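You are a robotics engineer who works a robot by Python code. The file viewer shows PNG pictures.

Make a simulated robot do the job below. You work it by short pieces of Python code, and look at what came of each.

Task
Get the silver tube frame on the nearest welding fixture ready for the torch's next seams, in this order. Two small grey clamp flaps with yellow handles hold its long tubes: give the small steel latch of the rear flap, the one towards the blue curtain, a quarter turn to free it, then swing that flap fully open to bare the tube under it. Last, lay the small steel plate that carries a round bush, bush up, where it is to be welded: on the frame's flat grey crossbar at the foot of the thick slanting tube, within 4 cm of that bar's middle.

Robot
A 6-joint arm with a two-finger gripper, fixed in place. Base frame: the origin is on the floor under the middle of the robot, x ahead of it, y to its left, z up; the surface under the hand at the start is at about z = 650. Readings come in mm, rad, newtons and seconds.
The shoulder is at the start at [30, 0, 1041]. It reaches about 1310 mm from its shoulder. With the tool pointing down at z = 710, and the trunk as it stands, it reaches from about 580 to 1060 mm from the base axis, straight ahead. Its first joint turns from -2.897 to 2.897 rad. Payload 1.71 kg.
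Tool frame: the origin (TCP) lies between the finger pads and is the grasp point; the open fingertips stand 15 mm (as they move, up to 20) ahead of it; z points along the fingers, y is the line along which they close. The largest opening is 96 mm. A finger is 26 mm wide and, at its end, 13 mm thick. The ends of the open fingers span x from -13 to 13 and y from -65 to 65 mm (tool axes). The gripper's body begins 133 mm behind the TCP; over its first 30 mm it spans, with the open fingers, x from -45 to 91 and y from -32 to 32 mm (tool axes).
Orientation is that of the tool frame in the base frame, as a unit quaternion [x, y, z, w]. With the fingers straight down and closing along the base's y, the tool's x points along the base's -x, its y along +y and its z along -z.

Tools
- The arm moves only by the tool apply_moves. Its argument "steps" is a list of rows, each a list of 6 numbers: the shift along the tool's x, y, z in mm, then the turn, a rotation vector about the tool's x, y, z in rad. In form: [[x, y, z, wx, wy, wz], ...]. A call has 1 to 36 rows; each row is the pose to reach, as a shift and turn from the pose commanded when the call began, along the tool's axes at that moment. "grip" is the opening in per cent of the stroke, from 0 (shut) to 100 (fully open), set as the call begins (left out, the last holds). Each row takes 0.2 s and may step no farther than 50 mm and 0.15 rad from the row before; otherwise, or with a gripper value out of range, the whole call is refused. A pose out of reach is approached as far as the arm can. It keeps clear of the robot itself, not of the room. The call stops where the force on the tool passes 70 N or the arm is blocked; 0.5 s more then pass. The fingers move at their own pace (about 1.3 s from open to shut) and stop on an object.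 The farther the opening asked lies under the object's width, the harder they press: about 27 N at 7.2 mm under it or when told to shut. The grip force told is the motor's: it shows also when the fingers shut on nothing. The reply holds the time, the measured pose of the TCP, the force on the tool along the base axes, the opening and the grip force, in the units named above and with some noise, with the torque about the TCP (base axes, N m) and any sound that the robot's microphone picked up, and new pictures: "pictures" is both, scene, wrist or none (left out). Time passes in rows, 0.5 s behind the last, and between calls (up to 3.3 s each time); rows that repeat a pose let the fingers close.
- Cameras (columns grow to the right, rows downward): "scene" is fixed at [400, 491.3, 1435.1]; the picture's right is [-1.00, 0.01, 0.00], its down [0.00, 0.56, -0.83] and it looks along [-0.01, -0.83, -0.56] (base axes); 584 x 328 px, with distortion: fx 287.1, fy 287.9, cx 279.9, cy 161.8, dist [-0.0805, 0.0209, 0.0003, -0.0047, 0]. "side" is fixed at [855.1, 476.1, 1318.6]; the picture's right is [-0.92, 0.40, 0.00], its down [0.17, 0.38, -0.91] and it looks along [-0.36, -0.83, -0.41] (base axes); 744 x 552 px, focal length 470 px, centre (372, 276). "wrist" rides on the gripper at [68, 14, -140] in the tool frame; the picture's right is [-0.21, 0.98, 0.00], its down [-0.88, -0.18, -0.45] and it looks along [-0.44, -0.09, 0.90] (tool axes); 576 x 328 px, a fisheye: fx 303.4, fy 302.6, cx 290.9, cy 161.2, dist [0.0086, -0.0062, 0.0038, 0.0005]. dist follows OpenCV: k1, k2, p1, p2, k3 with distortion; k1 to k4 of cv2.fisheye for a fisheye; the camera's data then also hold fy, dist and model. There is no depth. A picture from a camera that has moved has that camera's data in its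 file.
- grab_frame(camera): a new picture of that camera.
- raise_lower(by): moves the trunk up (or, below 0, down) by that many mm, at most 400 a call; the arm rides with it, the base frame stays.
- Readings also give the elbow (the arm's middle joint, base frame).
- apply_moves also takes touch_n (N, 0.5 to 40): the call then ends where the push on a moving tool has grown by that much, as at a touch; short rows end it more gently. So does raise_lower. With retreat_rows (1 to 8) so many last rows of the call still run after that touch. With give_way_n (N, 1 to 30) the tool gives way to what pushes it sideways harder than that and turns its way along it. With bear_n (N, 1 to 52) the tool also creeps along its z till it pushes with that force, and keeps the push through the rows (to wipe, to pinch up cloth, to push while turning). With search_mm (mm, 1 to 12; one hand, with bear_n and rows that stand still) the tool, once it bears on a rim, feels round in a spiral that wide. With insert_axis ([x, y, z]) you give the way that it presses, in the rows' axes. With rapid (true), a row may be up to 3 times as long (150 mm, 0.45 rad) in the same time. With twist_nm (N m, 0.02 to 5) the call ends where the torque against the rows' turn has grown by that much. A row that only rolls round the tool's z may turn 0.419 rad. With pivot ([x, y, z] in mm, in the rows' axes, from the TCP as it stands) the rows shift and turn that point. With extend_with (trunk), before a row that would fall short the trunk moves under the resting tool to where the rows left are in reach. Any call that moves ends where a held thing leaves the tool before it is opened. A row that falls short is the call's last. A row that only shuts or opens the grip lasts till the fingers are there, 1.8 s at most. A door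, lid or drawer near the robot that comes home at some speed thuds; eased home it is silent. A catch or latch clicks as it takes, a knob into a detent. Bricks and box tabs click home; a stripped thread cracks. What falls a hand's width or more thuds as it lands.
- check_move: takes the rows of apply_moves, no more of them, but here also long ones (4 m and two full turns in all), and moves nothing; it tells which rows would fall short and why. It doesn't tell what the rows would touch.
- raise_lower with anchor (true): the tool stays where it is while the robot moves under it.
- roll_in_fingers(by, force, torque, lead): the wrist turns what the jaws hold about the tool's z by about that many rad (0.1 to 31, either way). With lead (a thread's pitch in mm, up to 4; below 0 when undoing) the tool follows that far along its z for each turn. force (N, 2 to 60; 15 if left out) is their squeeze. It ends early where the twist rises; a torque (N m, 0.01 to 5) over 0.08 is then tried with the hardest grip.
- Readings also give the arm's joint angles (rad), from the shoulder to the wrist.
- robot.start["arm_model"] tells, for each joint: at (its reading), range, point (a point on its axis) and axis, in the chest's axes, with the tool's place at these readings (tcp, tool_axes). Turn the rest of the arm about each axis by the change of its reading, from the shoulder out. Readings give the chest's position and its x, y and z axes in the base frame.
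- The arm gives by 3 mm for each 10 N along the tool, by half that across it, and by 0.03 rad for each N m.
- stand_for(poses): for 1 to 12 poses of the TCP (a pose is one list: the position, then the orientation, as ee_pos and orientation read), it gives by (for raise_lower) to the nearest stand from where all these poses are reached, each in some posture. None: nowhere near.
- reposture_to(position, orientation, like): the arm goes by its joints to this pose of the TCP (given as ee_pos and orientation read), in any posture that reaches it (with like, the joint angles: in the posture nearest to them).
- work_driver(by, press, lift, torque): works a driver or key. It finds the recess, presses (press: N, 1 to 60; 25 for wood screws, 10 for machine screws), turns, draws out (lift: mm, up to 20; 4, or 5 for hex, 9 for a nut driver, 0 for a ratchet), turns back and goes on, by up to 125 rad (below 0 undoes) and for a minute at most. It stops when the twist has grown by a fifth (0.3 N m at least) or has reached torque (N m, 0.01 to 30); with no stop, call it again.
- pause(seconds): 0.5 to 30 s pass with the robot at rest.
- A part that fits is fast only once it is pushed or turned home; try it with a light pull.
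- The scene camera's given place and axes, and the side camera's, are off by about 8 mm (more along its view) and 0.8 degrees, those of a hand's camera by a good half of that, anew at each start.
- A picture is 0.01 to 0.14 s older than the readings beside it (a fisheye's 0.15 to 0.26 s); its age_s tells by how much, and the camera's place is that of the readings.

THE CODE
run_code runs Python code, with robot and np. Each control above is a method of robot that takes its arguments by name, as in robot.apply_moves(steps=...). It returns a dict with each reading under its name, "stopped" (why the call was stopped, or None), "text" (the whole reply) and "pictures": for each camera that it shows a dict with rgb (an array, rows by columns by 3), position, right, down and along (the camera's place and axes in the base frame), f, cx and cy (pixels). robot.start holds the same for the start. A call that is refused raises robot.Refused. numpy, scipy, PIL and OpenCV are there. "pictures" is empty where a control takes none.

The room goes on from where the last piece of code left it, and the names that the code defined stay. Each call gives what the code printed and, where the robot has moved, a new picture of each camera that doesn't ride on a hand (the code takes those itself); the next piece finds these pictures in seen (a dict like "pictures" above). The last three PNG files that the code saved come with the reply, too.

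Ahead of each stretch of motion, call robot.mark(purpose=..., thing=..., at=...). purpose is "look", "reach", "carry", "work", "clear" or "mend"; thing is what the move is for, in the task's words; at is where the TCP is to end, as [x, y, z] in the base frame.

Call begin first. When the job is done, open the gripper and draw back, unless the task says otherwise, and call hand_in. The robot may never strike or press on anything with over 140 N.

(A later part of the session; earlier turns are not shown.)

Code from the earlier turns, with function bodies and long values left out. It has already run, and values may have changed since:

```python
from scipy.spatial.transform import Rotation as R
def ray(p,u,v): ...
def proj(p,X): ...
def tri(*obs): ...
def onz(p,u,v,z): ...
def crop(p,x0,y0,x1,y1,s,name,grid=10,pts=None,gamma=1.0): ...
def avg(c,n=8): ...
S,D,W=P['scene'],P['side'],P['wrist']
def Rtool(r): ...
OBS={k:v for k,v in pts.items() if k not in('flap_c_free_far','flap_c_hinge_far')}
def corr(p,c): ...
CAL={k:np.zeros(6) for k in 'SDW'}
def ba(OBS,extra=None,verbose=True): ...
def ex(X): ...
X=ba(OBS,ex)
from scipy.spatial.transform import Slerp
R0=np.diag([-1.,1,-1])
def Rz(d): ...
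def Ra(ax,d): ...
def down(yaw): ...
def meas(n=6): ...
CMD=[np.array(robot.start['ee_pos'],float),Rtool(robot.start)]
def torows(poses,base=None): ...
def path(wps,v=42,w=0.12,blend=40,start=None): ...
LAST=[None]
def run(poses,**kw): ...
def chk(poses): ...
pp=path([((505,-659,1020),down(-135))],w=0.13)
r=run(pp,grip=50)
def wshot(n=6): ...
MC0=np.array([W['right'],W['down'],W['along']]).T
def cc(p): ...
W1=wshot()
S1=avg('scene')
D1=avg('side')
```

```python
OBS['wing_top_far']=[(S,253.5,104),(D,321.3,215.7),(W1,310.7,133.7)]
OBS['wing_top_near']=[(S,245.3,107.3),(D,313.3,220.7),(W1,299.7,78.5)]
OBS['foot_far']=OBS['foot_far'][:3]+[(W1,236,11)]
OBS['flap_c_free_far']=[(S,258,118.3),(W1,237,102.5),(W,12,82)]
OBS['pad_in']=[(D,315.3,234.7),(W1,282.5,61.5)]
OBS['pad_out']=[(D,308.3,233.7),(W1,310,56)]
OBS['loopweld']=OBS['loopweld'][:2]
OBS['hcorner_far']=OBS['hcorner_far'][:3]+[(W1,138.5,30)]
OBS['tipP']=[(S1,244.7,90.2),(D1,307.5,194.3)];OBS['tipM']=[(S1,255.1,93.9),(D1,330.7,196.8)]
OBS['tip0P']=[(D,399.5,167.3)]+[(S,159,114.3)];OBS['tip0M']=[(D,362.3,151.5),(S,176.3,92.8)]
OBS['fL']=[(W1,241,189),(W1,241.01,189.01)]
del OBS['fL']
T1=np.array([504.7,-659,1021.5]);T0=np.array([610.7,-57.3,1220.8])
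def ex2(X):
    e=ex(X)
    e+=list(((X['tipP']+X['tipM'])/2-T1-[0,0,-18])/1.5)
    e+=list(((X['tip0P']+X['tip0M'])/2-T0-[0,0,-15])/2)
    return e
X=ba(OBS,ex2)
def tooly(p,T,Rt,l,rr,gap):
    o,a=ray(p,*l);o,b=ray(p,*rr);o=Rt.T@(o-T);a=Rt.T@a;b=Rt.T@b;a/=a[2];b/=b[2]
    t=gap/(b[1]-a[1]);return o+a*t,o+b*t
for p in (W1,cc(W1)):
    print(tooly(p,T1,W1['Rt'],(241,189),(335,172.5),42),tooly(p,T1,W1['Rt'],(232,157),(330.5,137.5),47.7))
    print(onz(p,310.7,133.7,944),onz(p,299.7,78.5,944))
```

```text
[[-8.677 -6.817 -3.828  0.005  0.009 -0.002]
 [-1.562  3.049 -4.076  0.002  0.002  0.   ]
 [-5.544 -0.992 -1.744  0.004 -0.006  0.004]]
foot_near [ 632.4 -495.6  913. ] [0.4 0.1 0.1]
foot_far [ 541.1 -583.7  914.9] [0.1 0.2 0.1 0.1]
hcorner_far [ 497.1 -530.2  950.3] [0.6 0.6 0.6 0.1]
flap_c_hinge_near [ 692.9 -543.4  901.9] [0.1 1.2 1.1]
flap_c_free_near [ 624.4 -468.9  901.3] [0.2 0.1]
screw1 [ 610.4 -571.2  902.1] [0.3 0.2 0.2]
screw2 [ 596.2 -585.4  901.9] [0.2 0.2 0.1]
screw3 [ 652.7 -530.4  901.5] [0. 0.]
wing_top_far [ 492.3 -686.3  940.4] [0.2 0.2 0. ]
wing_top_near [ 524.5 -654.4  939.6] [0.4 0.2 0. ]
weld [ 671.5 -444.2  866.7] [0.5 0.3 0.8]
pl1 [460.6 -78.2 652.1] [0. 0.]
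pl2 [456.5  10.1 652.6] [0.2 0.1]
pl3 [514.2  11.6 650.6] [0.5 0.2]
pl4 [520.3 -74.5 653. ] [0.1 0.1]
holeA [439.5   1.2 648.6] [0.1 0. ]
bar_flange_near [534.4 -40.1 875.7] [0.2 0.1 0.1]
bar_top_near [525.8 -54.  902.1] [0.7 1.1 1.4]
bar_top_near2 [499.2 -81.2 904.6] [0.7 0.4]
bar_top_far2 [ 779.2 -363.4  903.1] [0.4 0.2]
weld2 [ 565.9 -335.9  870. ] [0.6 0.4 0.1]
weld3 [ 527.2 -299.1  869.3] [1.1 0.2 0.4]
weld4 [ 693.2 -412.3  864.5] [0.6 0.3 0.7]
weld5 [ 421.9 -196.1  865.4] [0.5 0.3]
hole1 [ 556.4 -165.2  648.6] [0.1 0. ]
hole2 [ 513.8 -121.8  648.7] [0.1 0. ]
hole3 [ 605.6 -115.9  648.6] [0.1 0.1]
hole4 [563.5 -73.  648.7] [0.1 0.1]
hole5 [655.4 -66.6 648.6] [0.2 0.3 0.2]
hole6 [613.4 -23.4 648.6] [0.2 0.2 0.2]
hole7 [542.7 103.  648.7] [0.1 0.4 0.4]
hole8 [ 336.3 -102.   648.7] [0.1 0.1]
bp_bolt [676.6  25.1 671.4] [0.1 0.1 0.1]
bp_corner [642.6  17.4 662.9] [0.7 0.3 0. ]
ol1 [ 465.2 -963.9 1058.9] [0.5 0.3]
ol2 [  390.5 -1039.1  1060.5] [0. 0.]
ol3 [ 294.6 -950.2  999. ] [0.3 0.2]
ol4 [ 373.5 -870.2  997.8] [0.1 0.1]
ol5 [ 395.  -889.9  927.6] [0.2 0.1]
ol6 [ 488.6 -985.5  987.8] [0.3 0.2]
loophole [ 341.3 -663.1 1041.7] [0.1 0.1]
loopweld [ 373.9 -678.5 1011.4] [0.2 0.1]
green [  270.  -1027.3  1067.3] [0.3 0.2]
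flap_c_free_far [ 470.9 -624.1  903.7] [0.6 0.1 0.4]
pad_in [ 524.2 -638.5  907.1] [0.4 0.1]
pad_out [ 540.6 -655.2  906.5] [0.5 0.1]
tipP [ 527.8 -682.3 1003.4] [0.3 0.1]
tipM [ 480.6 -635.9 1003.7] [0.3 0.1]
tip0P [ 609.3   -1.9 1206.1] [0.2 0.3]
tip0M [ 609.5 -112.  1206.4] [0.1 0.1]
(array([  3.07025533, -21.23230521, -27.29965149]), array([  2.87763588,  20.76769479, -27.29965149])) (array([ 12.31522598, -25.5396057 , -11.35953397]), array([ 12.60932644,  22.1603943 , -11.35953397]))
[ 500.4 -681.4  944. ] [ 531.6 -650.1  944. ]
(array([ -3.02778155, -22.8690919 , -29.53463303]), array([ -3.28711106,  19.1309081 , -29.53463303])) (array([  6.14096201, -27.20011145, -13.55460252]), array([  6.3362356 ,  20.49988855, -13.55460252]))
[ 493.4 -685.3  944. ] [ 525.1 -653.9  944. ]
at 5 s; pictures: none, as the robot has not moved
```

```python
OBS['fL']=[(W1,232,157)];OBS['fR']=[(W1,330.5,137.5)]
_tri=tri
def tri(*obs):
    if len(obs)==1:
        o,d=ray(*obs[0]);return o+d*145,[0]
    return _tri(*obs)
T1c=W1['position']-W1['Rt']@np.array([68,14,-140])
def ex3(X):
    e=ex2(X)
    a=W1['Rt'].T@(X['fL']-T1c);b=W1['Rt'].T@(X['fR']-T1c)
    e+=[(a[1]+b[1])/0.7,(b[1]-a[1]-47.7)/2,(a[2]-b[2])/0.2,(a[0]-12)/1.5,(b[0]-12)/1.5]
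    return e
X=ba(OBS,ex3,verbose=False);print(CAL)
u=np.array([-1,-1,0])/2**.5;n=np.array([1,-1,0])/2**.5;ez=np.array([0,0,1.])
F=np.array([u,n,ez])
for k in ['wing_top_far','wing_top_near','pad_in','pad_out','flap_c_free_far','flap_c_free_near','flap_c_hinge_near','foot_far','foot_near','hcorner_far','screw1','hole1']: print(k,X[k].round(1),(F@X[k]).round(1))
w=cc(W1)
for nm,px,z in [('blk',(282,95),915),('blk',(320.5,85.5),915),('blk',(289,123.5),915),('blk',(326,117.5),915),('tongue',(287,68),921),('tongue',(307.5,63.5),921),('tongue',(300,128.3),921),('tongue',(320,124.7),921),('wingbase',(298.5,72.5),921),('flaphinge',(355.5,80),898),('post',(329,91.5),903),('post',(365,85.5),903),('post',(368,106),903),('wl',(306.3,134.5),941),('wr',(315,133),941),('hl',(343,82),903)]:
    print(nm,(F@onz(w,*px,z)).round(1))
print(F@T1)
crop(D,296,208,334,244,30,'a.png',grid=5)
crop(D,440,225,525,300,14,'b.png',grid=5)
crop(W1,265,45,375,145,12,'c.png',gamma=0.8)
```

```text
{'S': array([-9.44128409, -5.22642191, -3.75893387,  0.00492448,  0.00730114, -0.00114338]), 'D': array([-1.61270092,  4.86517623, -3.39231229,  0.00165714,  0.00030793,  0.00133282]), 'W': array([-5.77425432,  1.68223877, -2.03207735,  0.00615946, -0.00700521,  0.00319293])}
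wing_top_far [ 493.1 -688.5  939.4] [138.2 835.5 939.4]
wing_top_near [ 525.4 -656.4  938.8] [ 92.6 835.7 938.8]
pad_in [ 525.1 -640.3  906.2] [ 81.5 824.1 906.2]
pad_out [ 541.6 -657.1  905.6] [ 81.7 847.6 905.6]
flap_c_free_far [ 471.4 -625.9  902.8] [109.2 775.9 902.8]
flap_c_free_near [ 625.5 -469.2  901. ] [-110.5  774.1  901. ]
flap_c_hinge_near [ 694.3 -544.   901.6] [-106.2  875.6  901.6]
foot_far [ 542.  -585.3  914.1] [ 30.6 797.2 914.1]
foot_near [ 633.6 -495.9  912.8] [-97.4 798.6 912.8]
hcorner_far [ 497.8 -531.4  949.5] [ 23.7 727.8 949.5]
screw1 [ 611.6 -572.1  901.6] [-27.9 837.  901.6]
hole1 [ 557.5 -164.6  648.2] [-277.8  510.6  648.2]
blk [108.3 818.  915. ]
blk [106.7 851.3 915. ]
blk [134.8 818.4 915. ]
blk [135.8 851.1 915. ]
tongue [ 85.5 827.2 921. ]
tongue [ 85.2 844.1 921. ]
tongue [138.9 827.2 921. ]
tongue [139.  844.6 921. ]
wingbase [ 91.1 835.5 921. ]
flaphinge [111.4 884.2 898. ]
post [116.4 858.3 903. ]
post [116.7 891.2 903. ]
post [136.3 891.6 903. ]
wl [137.5 832.1 941. ]
wr [137.7 839.  941. ]
hl [110. 872. 903.]
[ 109.10657634  822.86016127 1021.5       ]
at 5 s; pictures: a.png, b.png, c.png
```

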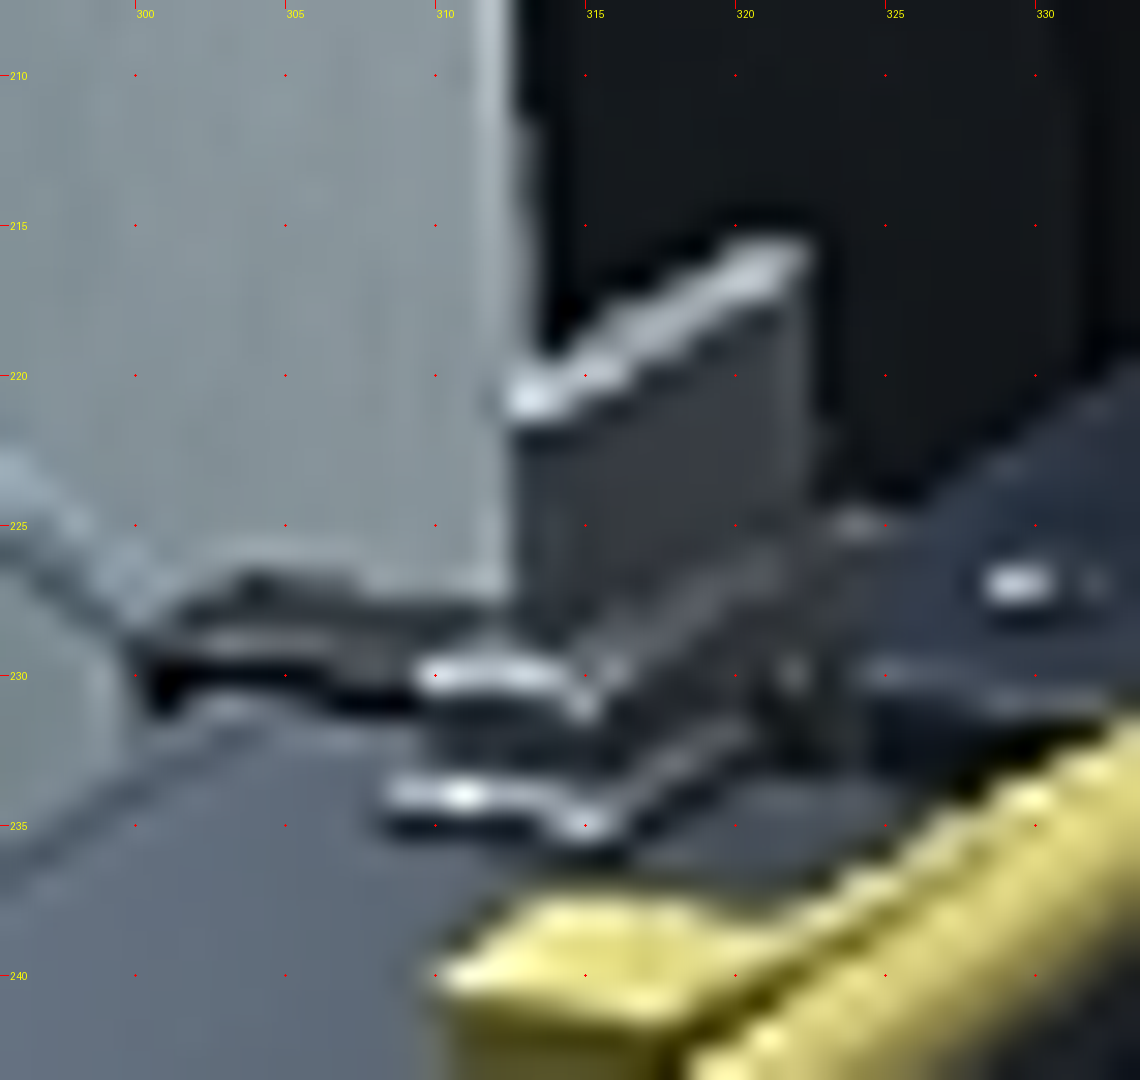

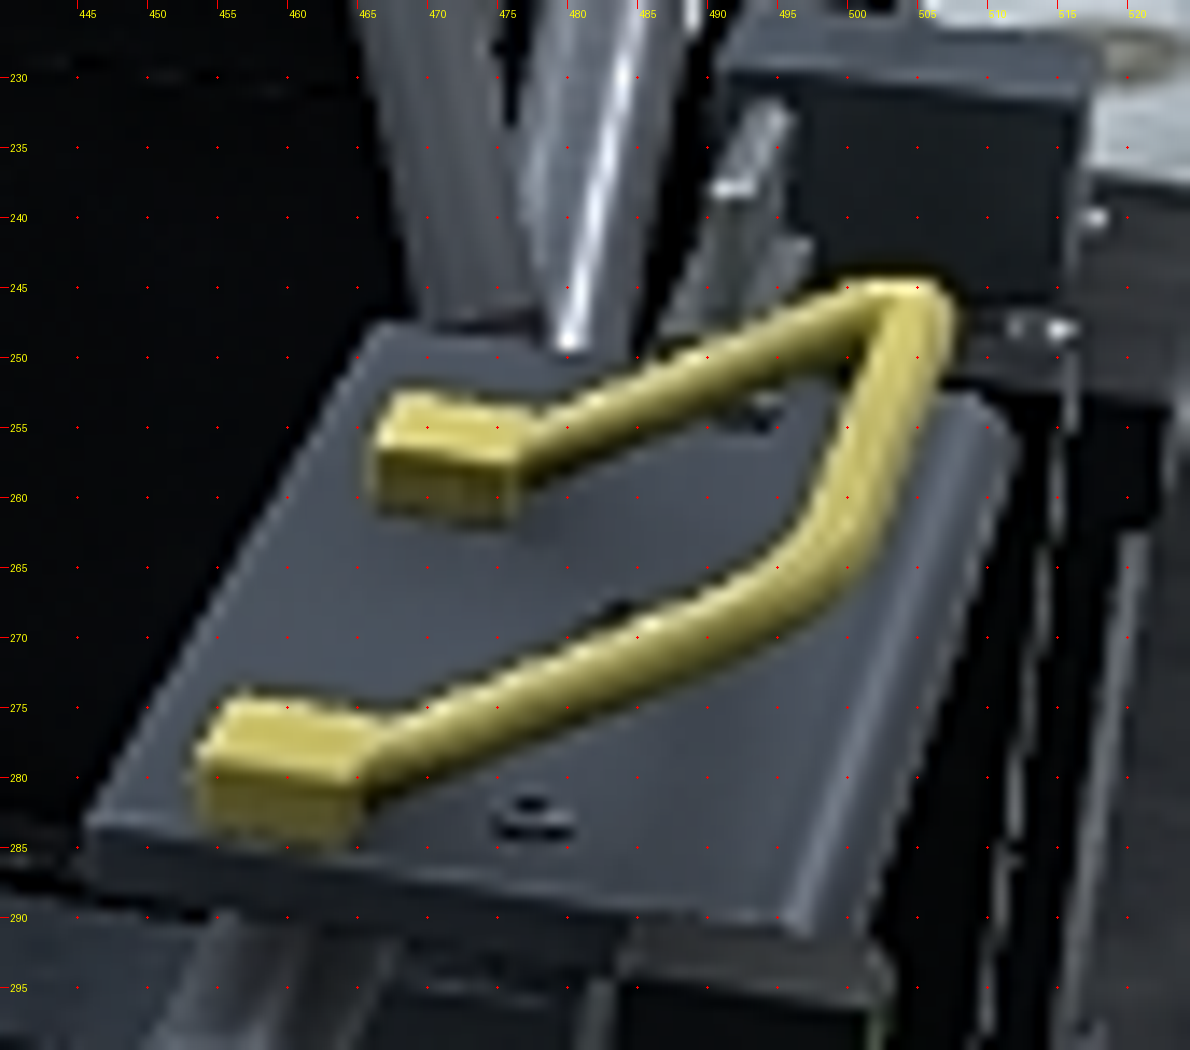

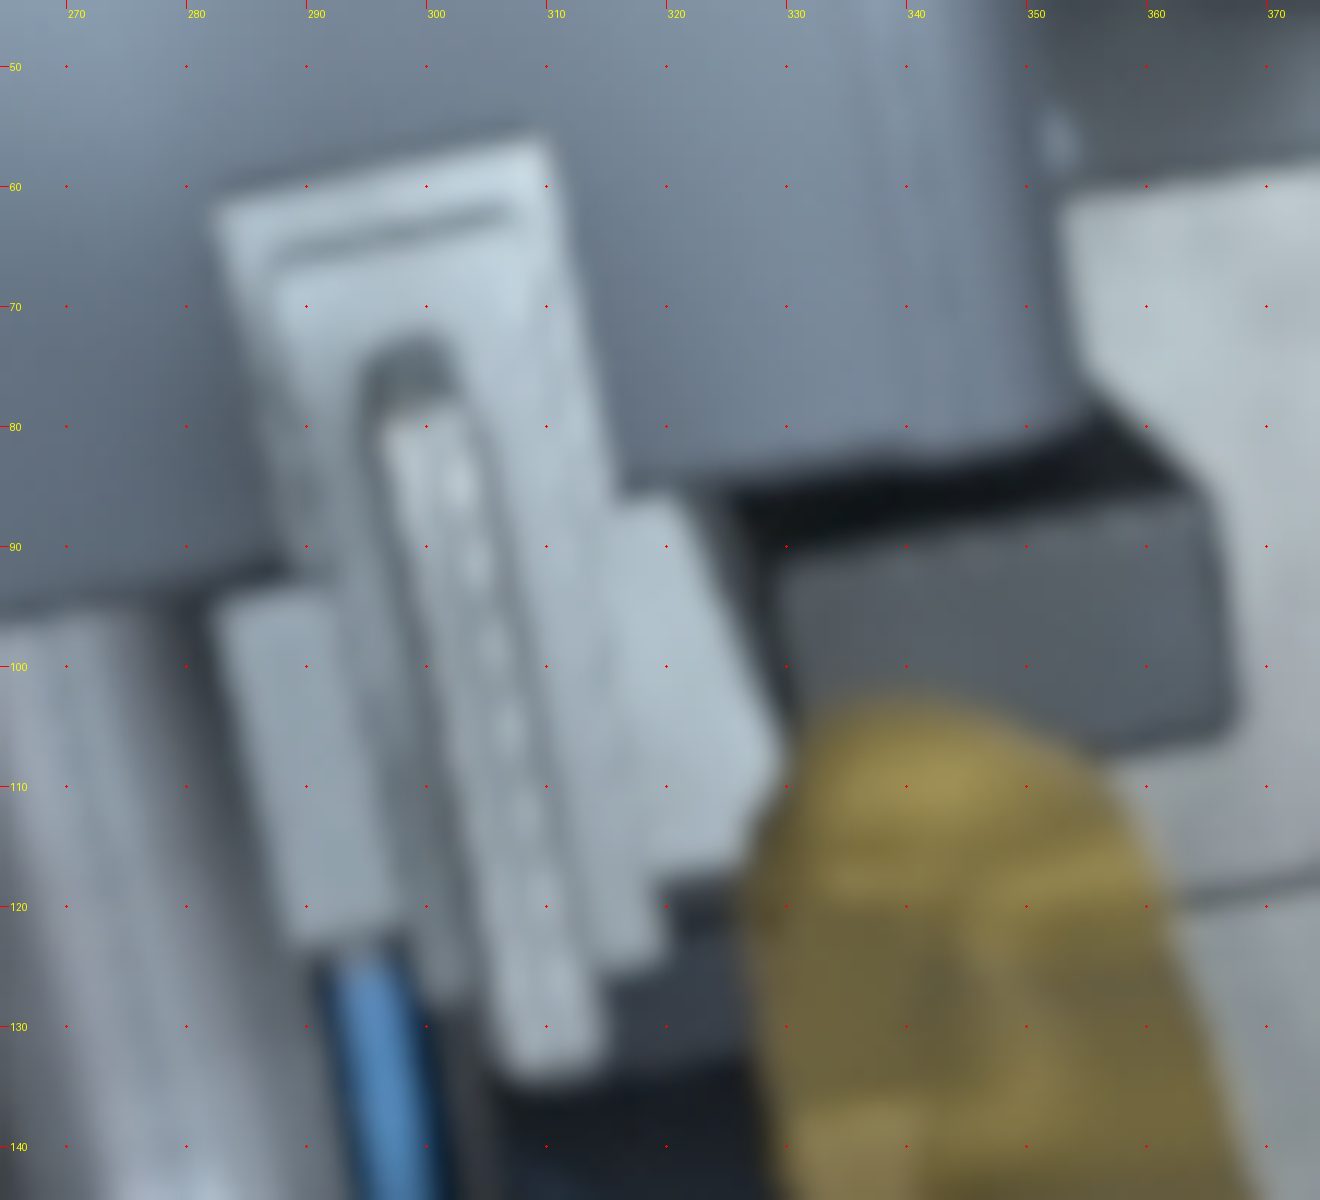

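```python
def UN(a,b,z): return a*u+b*n+z*ez
tgt=UN(119,835.3,939.5)
robot.mark(purpose="reach",thing="small steel latch of the rear flap",at=list(map(float,tgt)))
r=run(path([(UN(118,834.5,975),down(-135)),(tgt,down(-135))],v=22,blend=20),grip=40)
W2=wshot();S2=avg('scene');S2['key']='S';D2=avg('side');D2['key']='D'
T2=W2['position']-W2['Rt']@np.array([68,14,-140]);print(F@T2,F@np.array(r['ee_pos']))
crop(cc(W2),190,20,390,220,7,'a.png',pts=[X[k] for k in ['wing_top_far','wing_top_near','pad_in','pad_out','flap_c_free_far']])
crop(D2,290,195,345,250,20,'b.png',grid=5)
crop(S2,228,85,268,125,25,'c.png',grid=5)
```

```text
time: 7.0
ee_pos: [505.7, -674.7, 941.6]
orientation: [0.923, 0.384, 0.0, 0.002]
wrist_force: [-0.4, -0.8, 0.1]
moment: [-0.01, -0.02, 0.02]
opening: 38.8
finger_force: 0.0
joint angles: [0.974, 0.679, 0.0, 2.089, 0.01, 1.56, 1.381]
elbow: [205.1, -257.9, 1431.1]
joints allow a turn about the tool's z of: [1.571, -4.363]
trunk travel left (down, up): [-208.0, 182.0]
chest position: [16.1, -0.3, 1041.5]
chest axes: [[0.9999, 0.0001, -0.0155], [-0.0001, 1.0, 0.0], [0.0155, 0.0, 0.9999]]
[119.99646286 834.08596397 941.77270501] [119.50104602 834.66884451 941.6       ]
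at 7 s; pictures: scene, side, a.png, b.png, c.png
```

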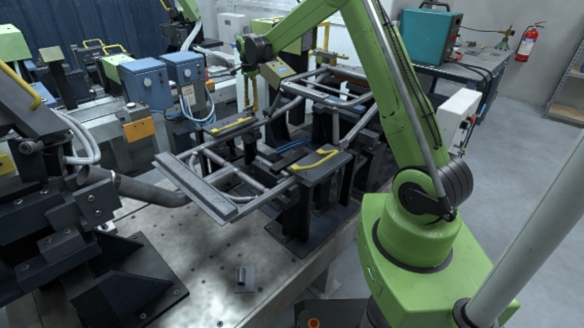

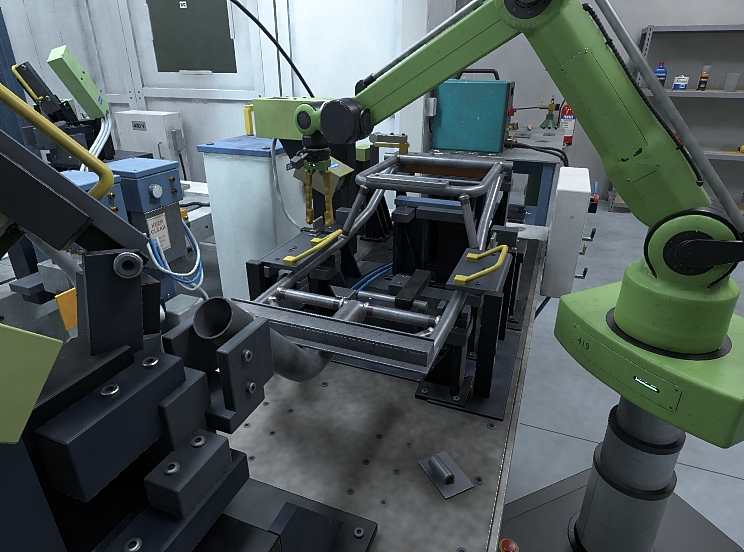

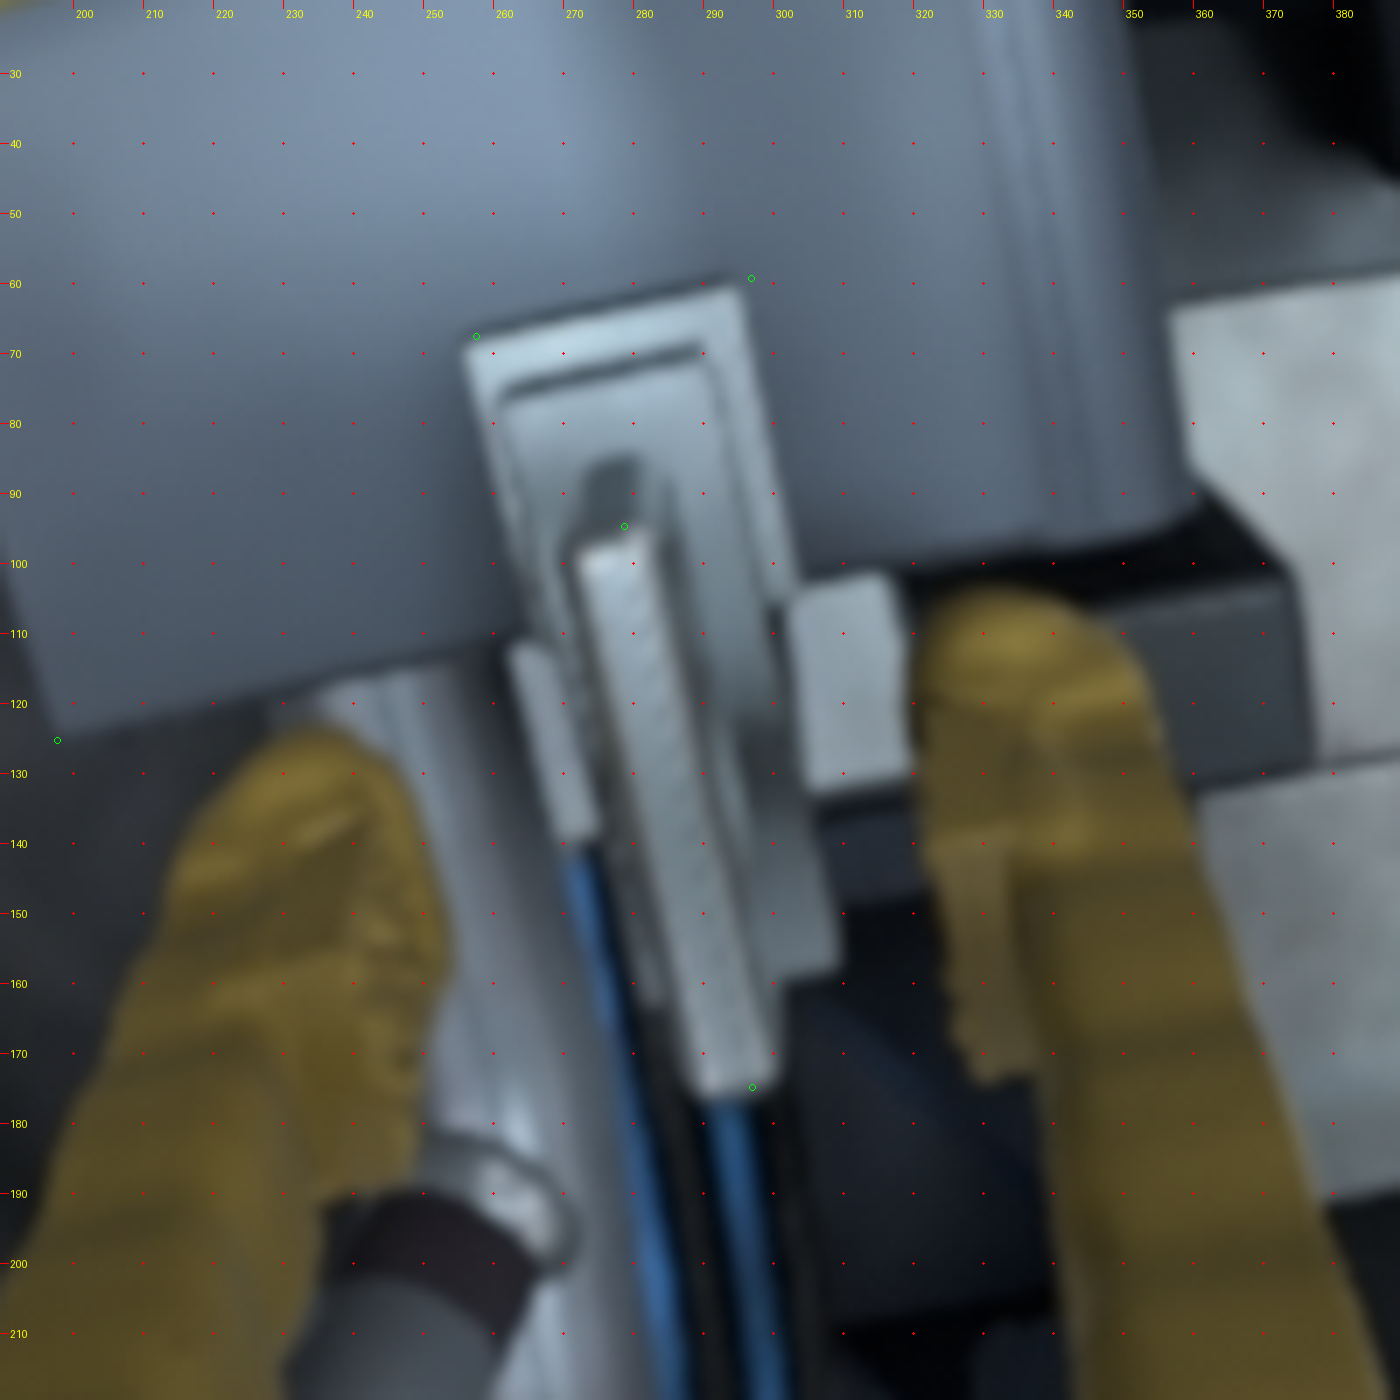

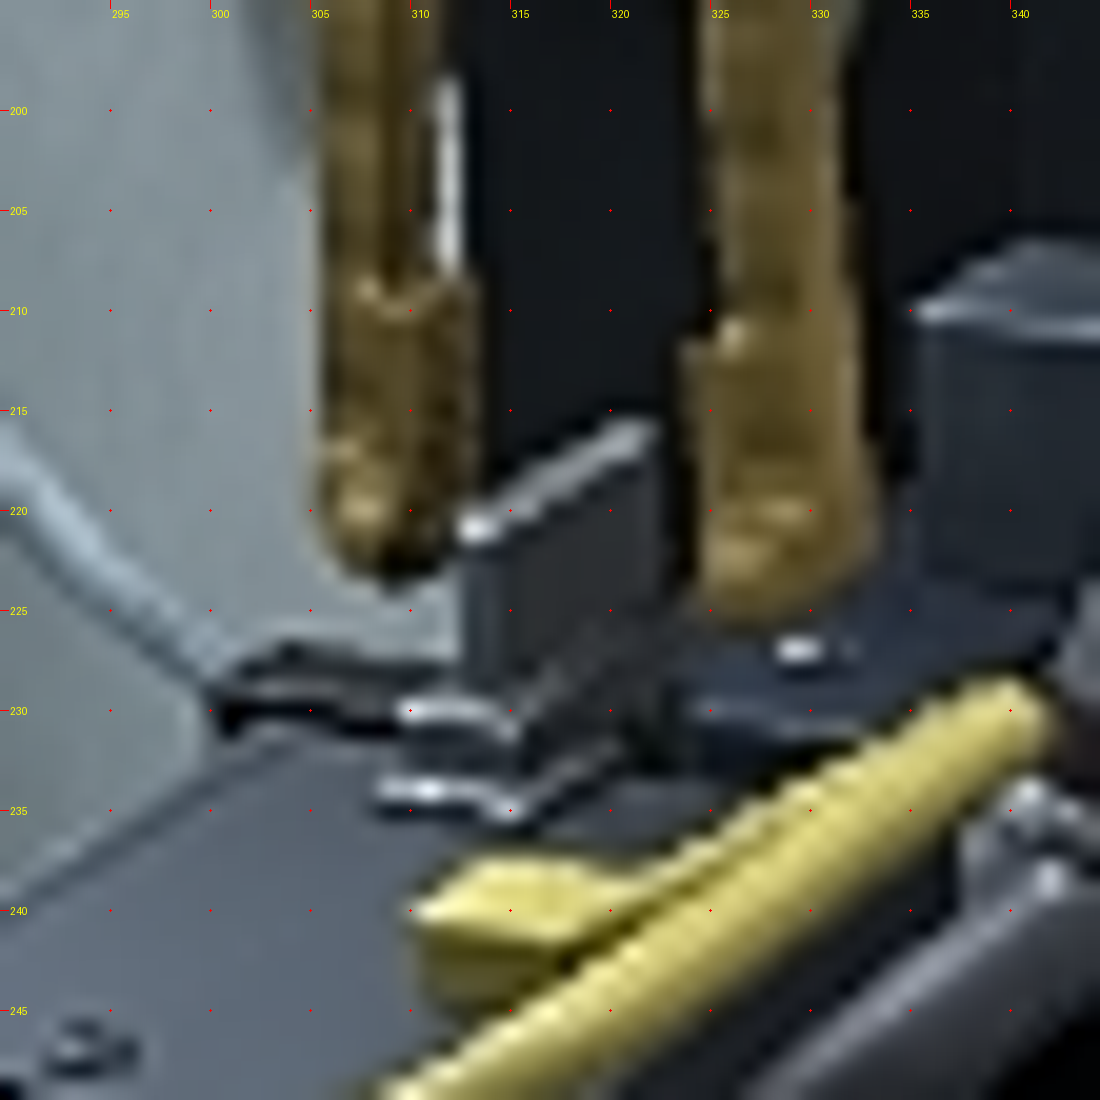

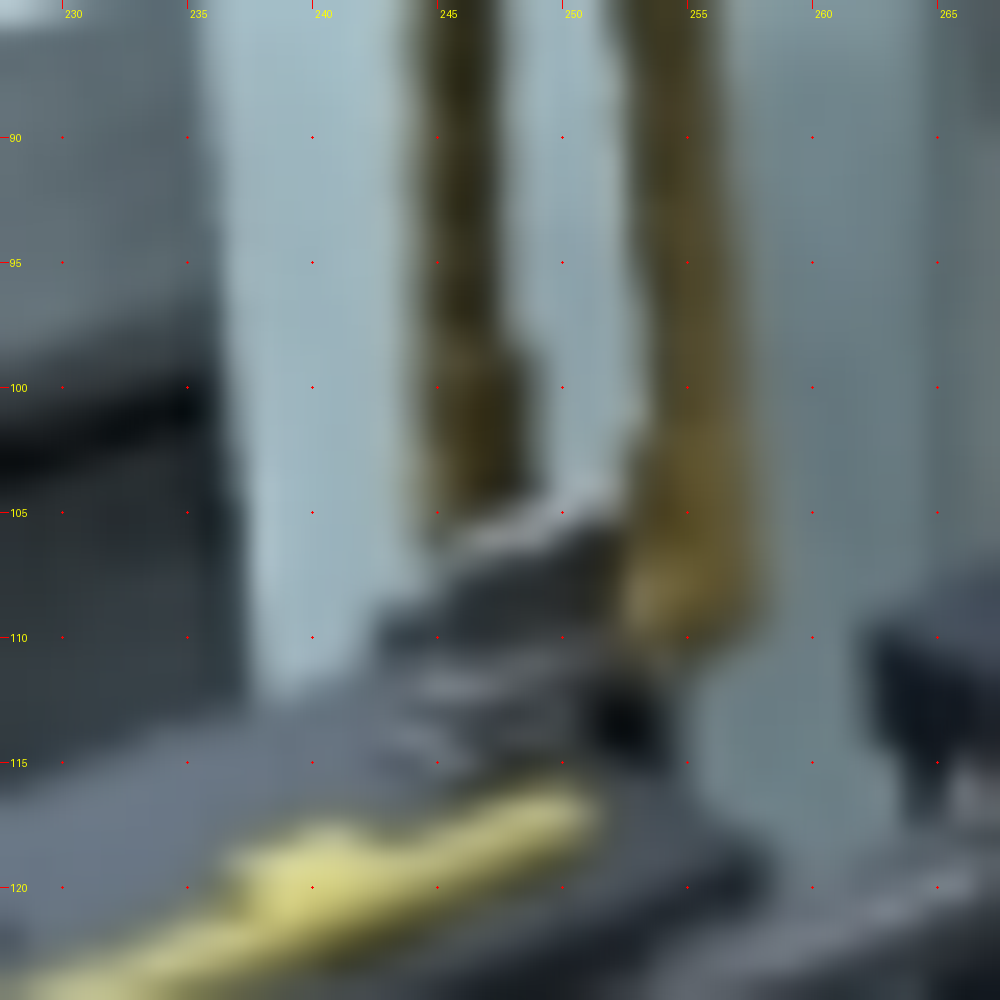

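```python
OBS['wing_top_far']=OBS['wing_top_far'][:3]+[(W2,294.7,176)]
OBS['wing_top_near']=OBS['wing_top_near'][:3]+[(W2,276.8,97)]
OBS['pad_in']=OBS['pad_in'][:2]+[(W2,255.5,69)]
OBS['pad_out']=OBS['pad_out'][:2]+[(W2,295,60.3)]
OBS['flap_c_free_far']=OBS['flap_c_free_far'][:3]+[(W2,197.5,125.5)]
OBS['tg1']=[(W1,286.5,67.5),(W2,261,77.5),(D,315,230.7)];OBS['tg2']=[(W1,307.5,63),(W2,290.5,70.7),(D,309.7,229.7)]
OBS['tg3']=[(W1,320.2,124.7),(W2,309.7,158)]
OBS['post1']=[(W1,365.3,85.5),(W2,374.5,102.5)]
OBS['tip2P']=[(D2,309.3,223)];OBS['tip2M']=[(D2,328.5,225),(S2,255.3,110.6)]
del OBS['tip2P']
X=ba(OBS,ex3,verbose=False);print(CAL)
for k in ['wing_top_far','wing_top_near','tg1','tg2','tg3','post1','pad_in','pad_out','flap_c_free_far','tip2M','tipM','tipP']: print(k,X[k].round(1),(F@X[k]).round(1))
print(W1['Rt'].T@(X['fL']-T1c),W1['Rt'].T@(X['fR']-T1c))
def onn(p,a,b,nn):
    o,d=ray(p,a,b);return o+d*(nn-o@n)/(d@n)
print(F@onn(cc(D),322,230,835.5),F@onn(cc(S),252.3,113.3,835.5))
Dm=dict(D);Sm=dict(S)
cand=[UN(a,835.5,z) for a in(115,126,137) for z in (896,906)]
crop(cc(D),300,212,332,242,36,'a.png',grid=5,pts=cand,gamma=0.55)
crop(cc(S),238,100,262,124,40,'b.png',grid=5,pts=cand,gamma=0.6)
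crop(W2,0,0,576,328,3,'c.png',grid=20,gamma=0.7)
```

```text
{'S': array([-7.87860425, -7.45446123, -6.38979549,  0.00283404,  0.00583743, -0.00266187]), 'D': array([-1.89313189,  1.98151169, -4.4564599 , -0.00073627, -0.00316039, -0.00042711]), 'W': array([-5.08720269,  2.77241011,  0.63439655,  0.01240465, -0.01054826,  0.00441254])}
wing_top_far [ 493.9 -686.7  941.2] [136.3 834.8 941.2]
wing_top_near [ 525.5 -655.7  940.9] [ 92.1 835.2 940.9]
tg1 [ 524.1 -644.8  917.2] [ 85.4 826.5 917.2]
tg2 [ 536.2 -656.4  918.1] [ 85.  843.3 918.1]
tg3 [ 498.1 -695.   917.6] [139.3 843.6 917.6]
post1 [ 546.7 -711.5  903.2] [116.6 889.7 903.2]
pad_in [ 524.9 -639.8  908.4] [ 81.2 823.5 908.4]
pad_out [ 541.1 -656.1  907.8] [ 81.3 846.6 907.8]
flap_c_free_far [ 472.4 -625.8  903.5] [108.5 776.5 903.5]
tip2M [ 484.4 -654.9  924.1] [120.5 805.6 924.1]
tipM [ 481.2 -636.4 1004.3] [ 109.8  790.2 1004.3]
tipP [ 528.3 -682.5 1004.4] [ 109.   856.1 1004.4]
[ 11.44983205 -21.8114088  -21.85505551] [ 11.75219393  21.77896372 -21.85606761]
[139.18469184 835.5        900.80851124] [128.11889651 835.5        899.08028929]
at 7 s; pictures: a.png, b.png, c.png
```

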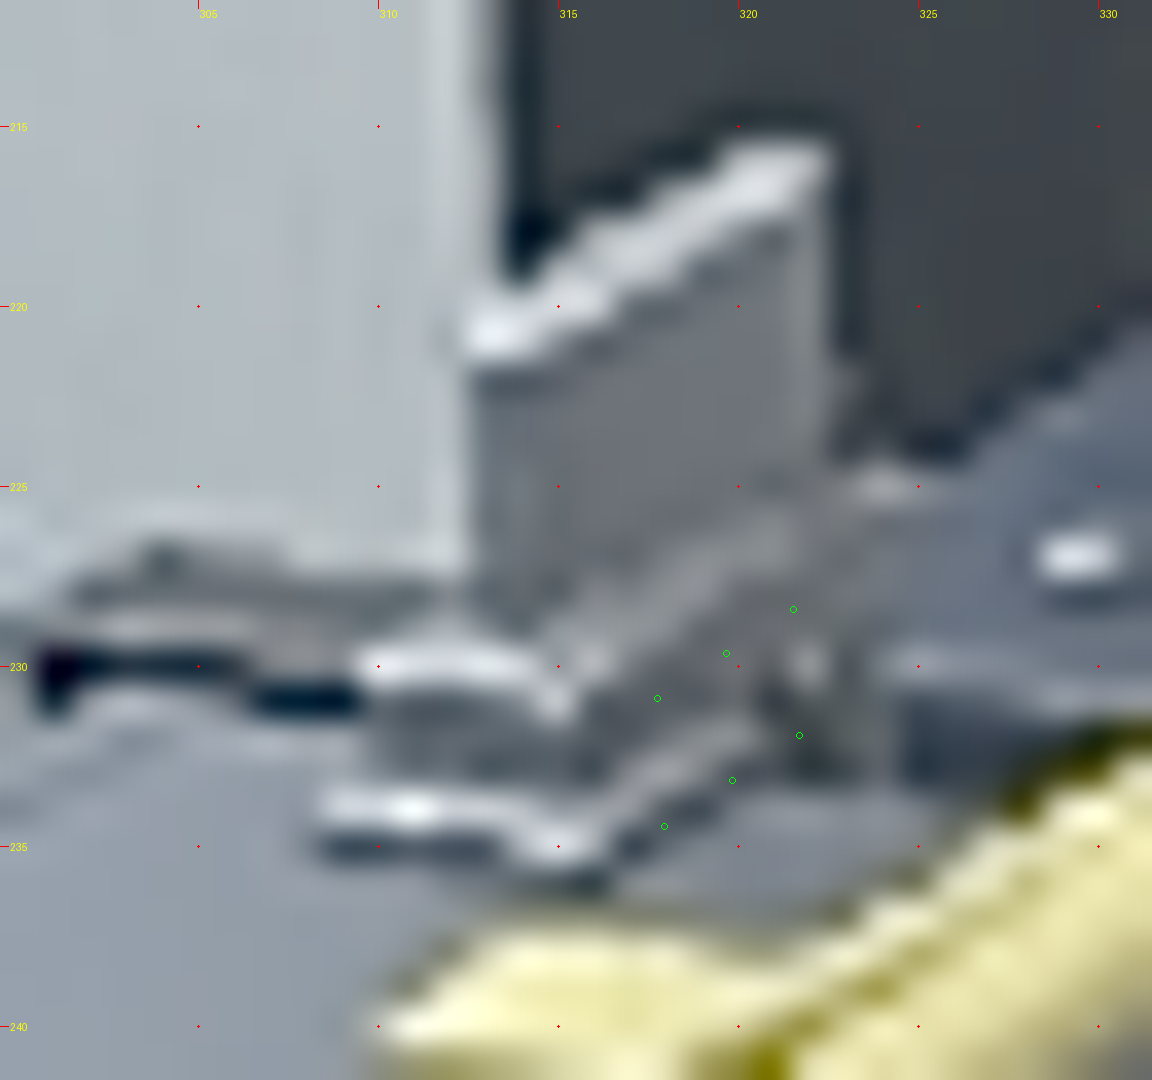

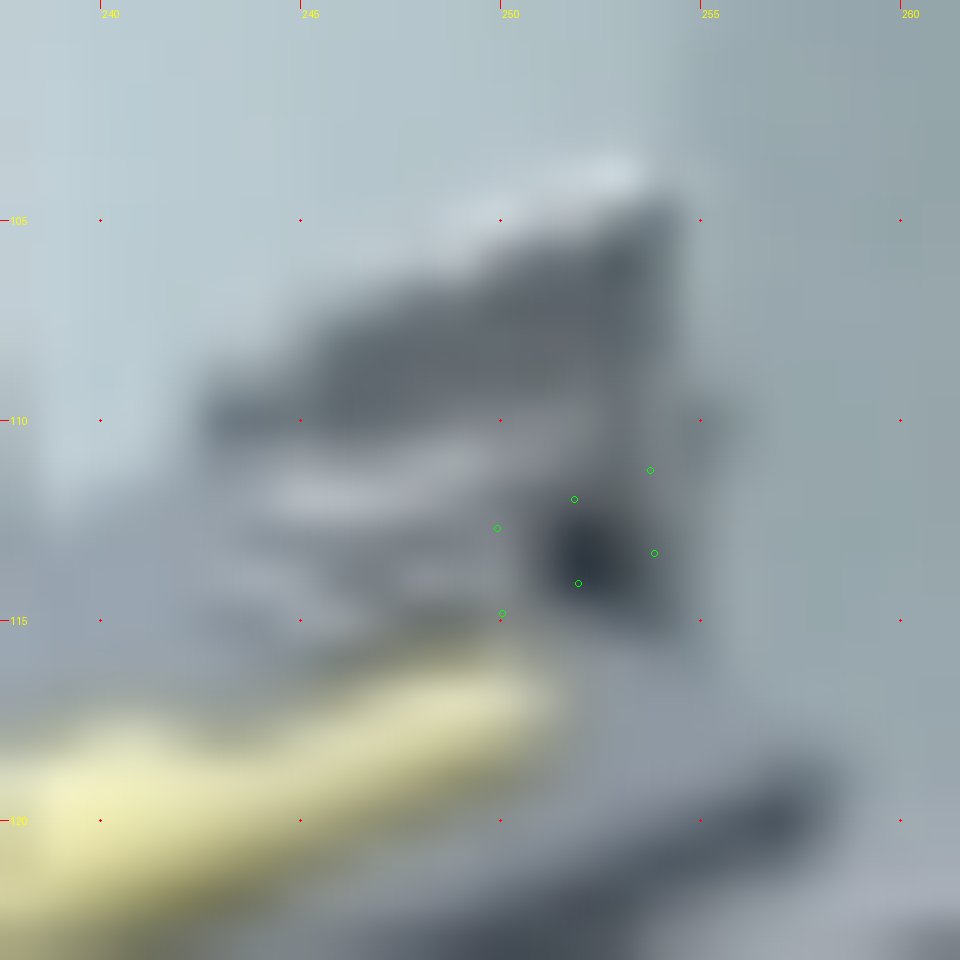

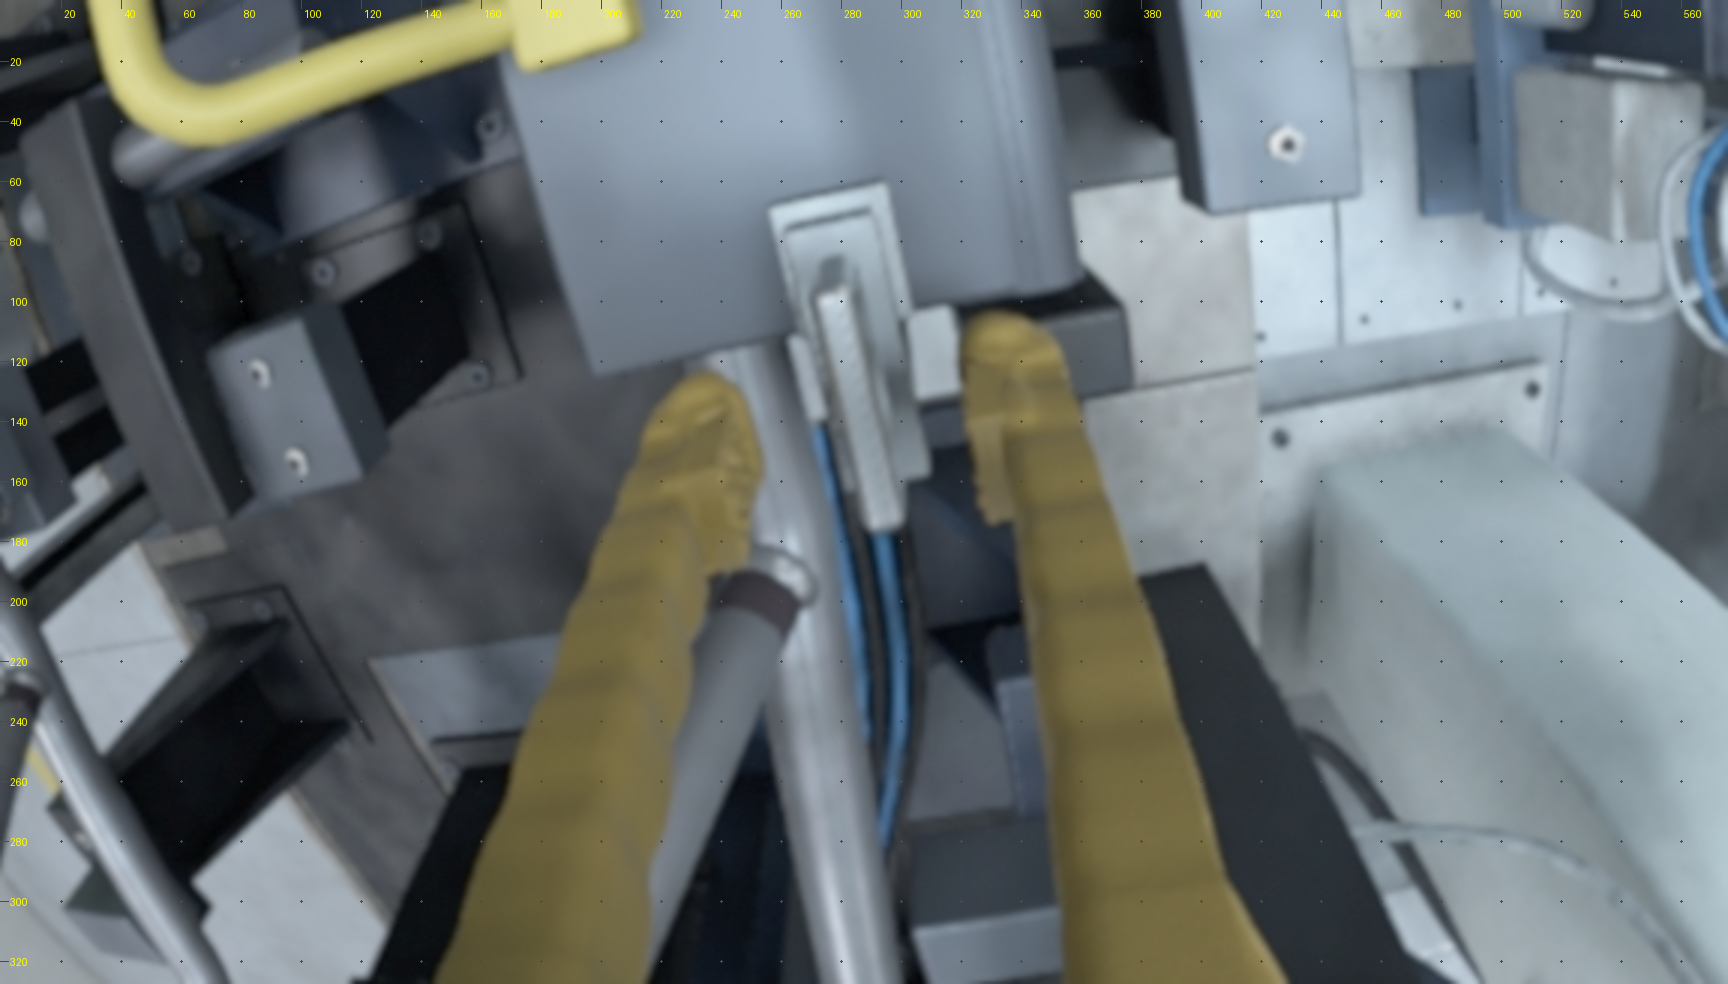

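```python
piv=UN(130,835.5,939.5)
p0,Q0=CMD[0].copy(),CMD[1].copy()
def prof(total,step):
    m=2
    while True:
        sp=np.minimum(1,np.minimum(np.arange(1,m+1),np.arange(m,0,-1))/3.)
        if sp.sum()*step>=abs(total): return np.cumsum(sp)/sp.sum()*total
        m+=1
turn=[(piv+Rz(a)@(p0-piv),Rz(a)@Q0) for a in prof(90,7)]
robot.mark(purpose="work",thing="small steel latch of the rear flap",at=list(map(float,turn[-1][0])))
r=run([tuple(CMD)],grip=0)
if 2<r['opening']<10 and np.linalg.norm(r['wrist_force'])<15:
    r=run(turn,twist_nm=0.55)
W3=wshot()
crop(W3,0,0,576,328,3,'a.png',grid=20)
```

```text
time: 8.2
ee_pos: [507.1, -674.0, 941.0]
orientation: [0.923, 0.384, -0.001, 0.003]
wrist_force: [5.9, -4.9, 0.6]
mean force: [3.04, -2.46, 0.22]
moment: [-0.03, -0.01, 0.0]
opening: 8.2
finger_force: 26.3
joint angles: [0.974, 0.681, 0.0, 2.087, 0.01, 1.557, 1.381]
elbow: [207.1, -260.7, 1429.1]
joints allow a turn about the tool's z of: [1.571, -4.363]
trunk travel left (down, up): [-208.0, 182.0]
chest position: [16.6, -0.6, 1041.5]
chest axes: [[0.9999, 0.0001, -0.016], [-0.0001, 1.0, 0.0003], [0.016, -0.0003, 0.9999]]
time: 9.7
ee_pos: [506.4, -675.1, 941.5]
orientation: [0.884, 0.468, 0.0, 0.005]
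wrist_force: [1.7, -3.9, 0.6]
moment: [-0.06, -0.06, -0.36]
opening: 10.3
finger_force: 27.6
joint angles: [0.976, 0.677, 0.0, 2.089, 0.012, 1.552, 1.192]
elbow: [202.6, -260.1, 1431.7]
joints allow a turn about the tool's z of: [1.745, -4.189]
trunk travel left (down, up): [-208.0, 182.0]
chest position: [16.4, -0.7, 1041.4]
chest axes: [[0.9999, 0.0001, -0.0159], [-0.0001, 1.0, 0.0004], [0.0159, -0.0004, 0.9999]]
stopped in row 4: the torque grew by the amount asked; the commanded pose is now the measured one
at 10 s; pictures: scene, side, a.png
```

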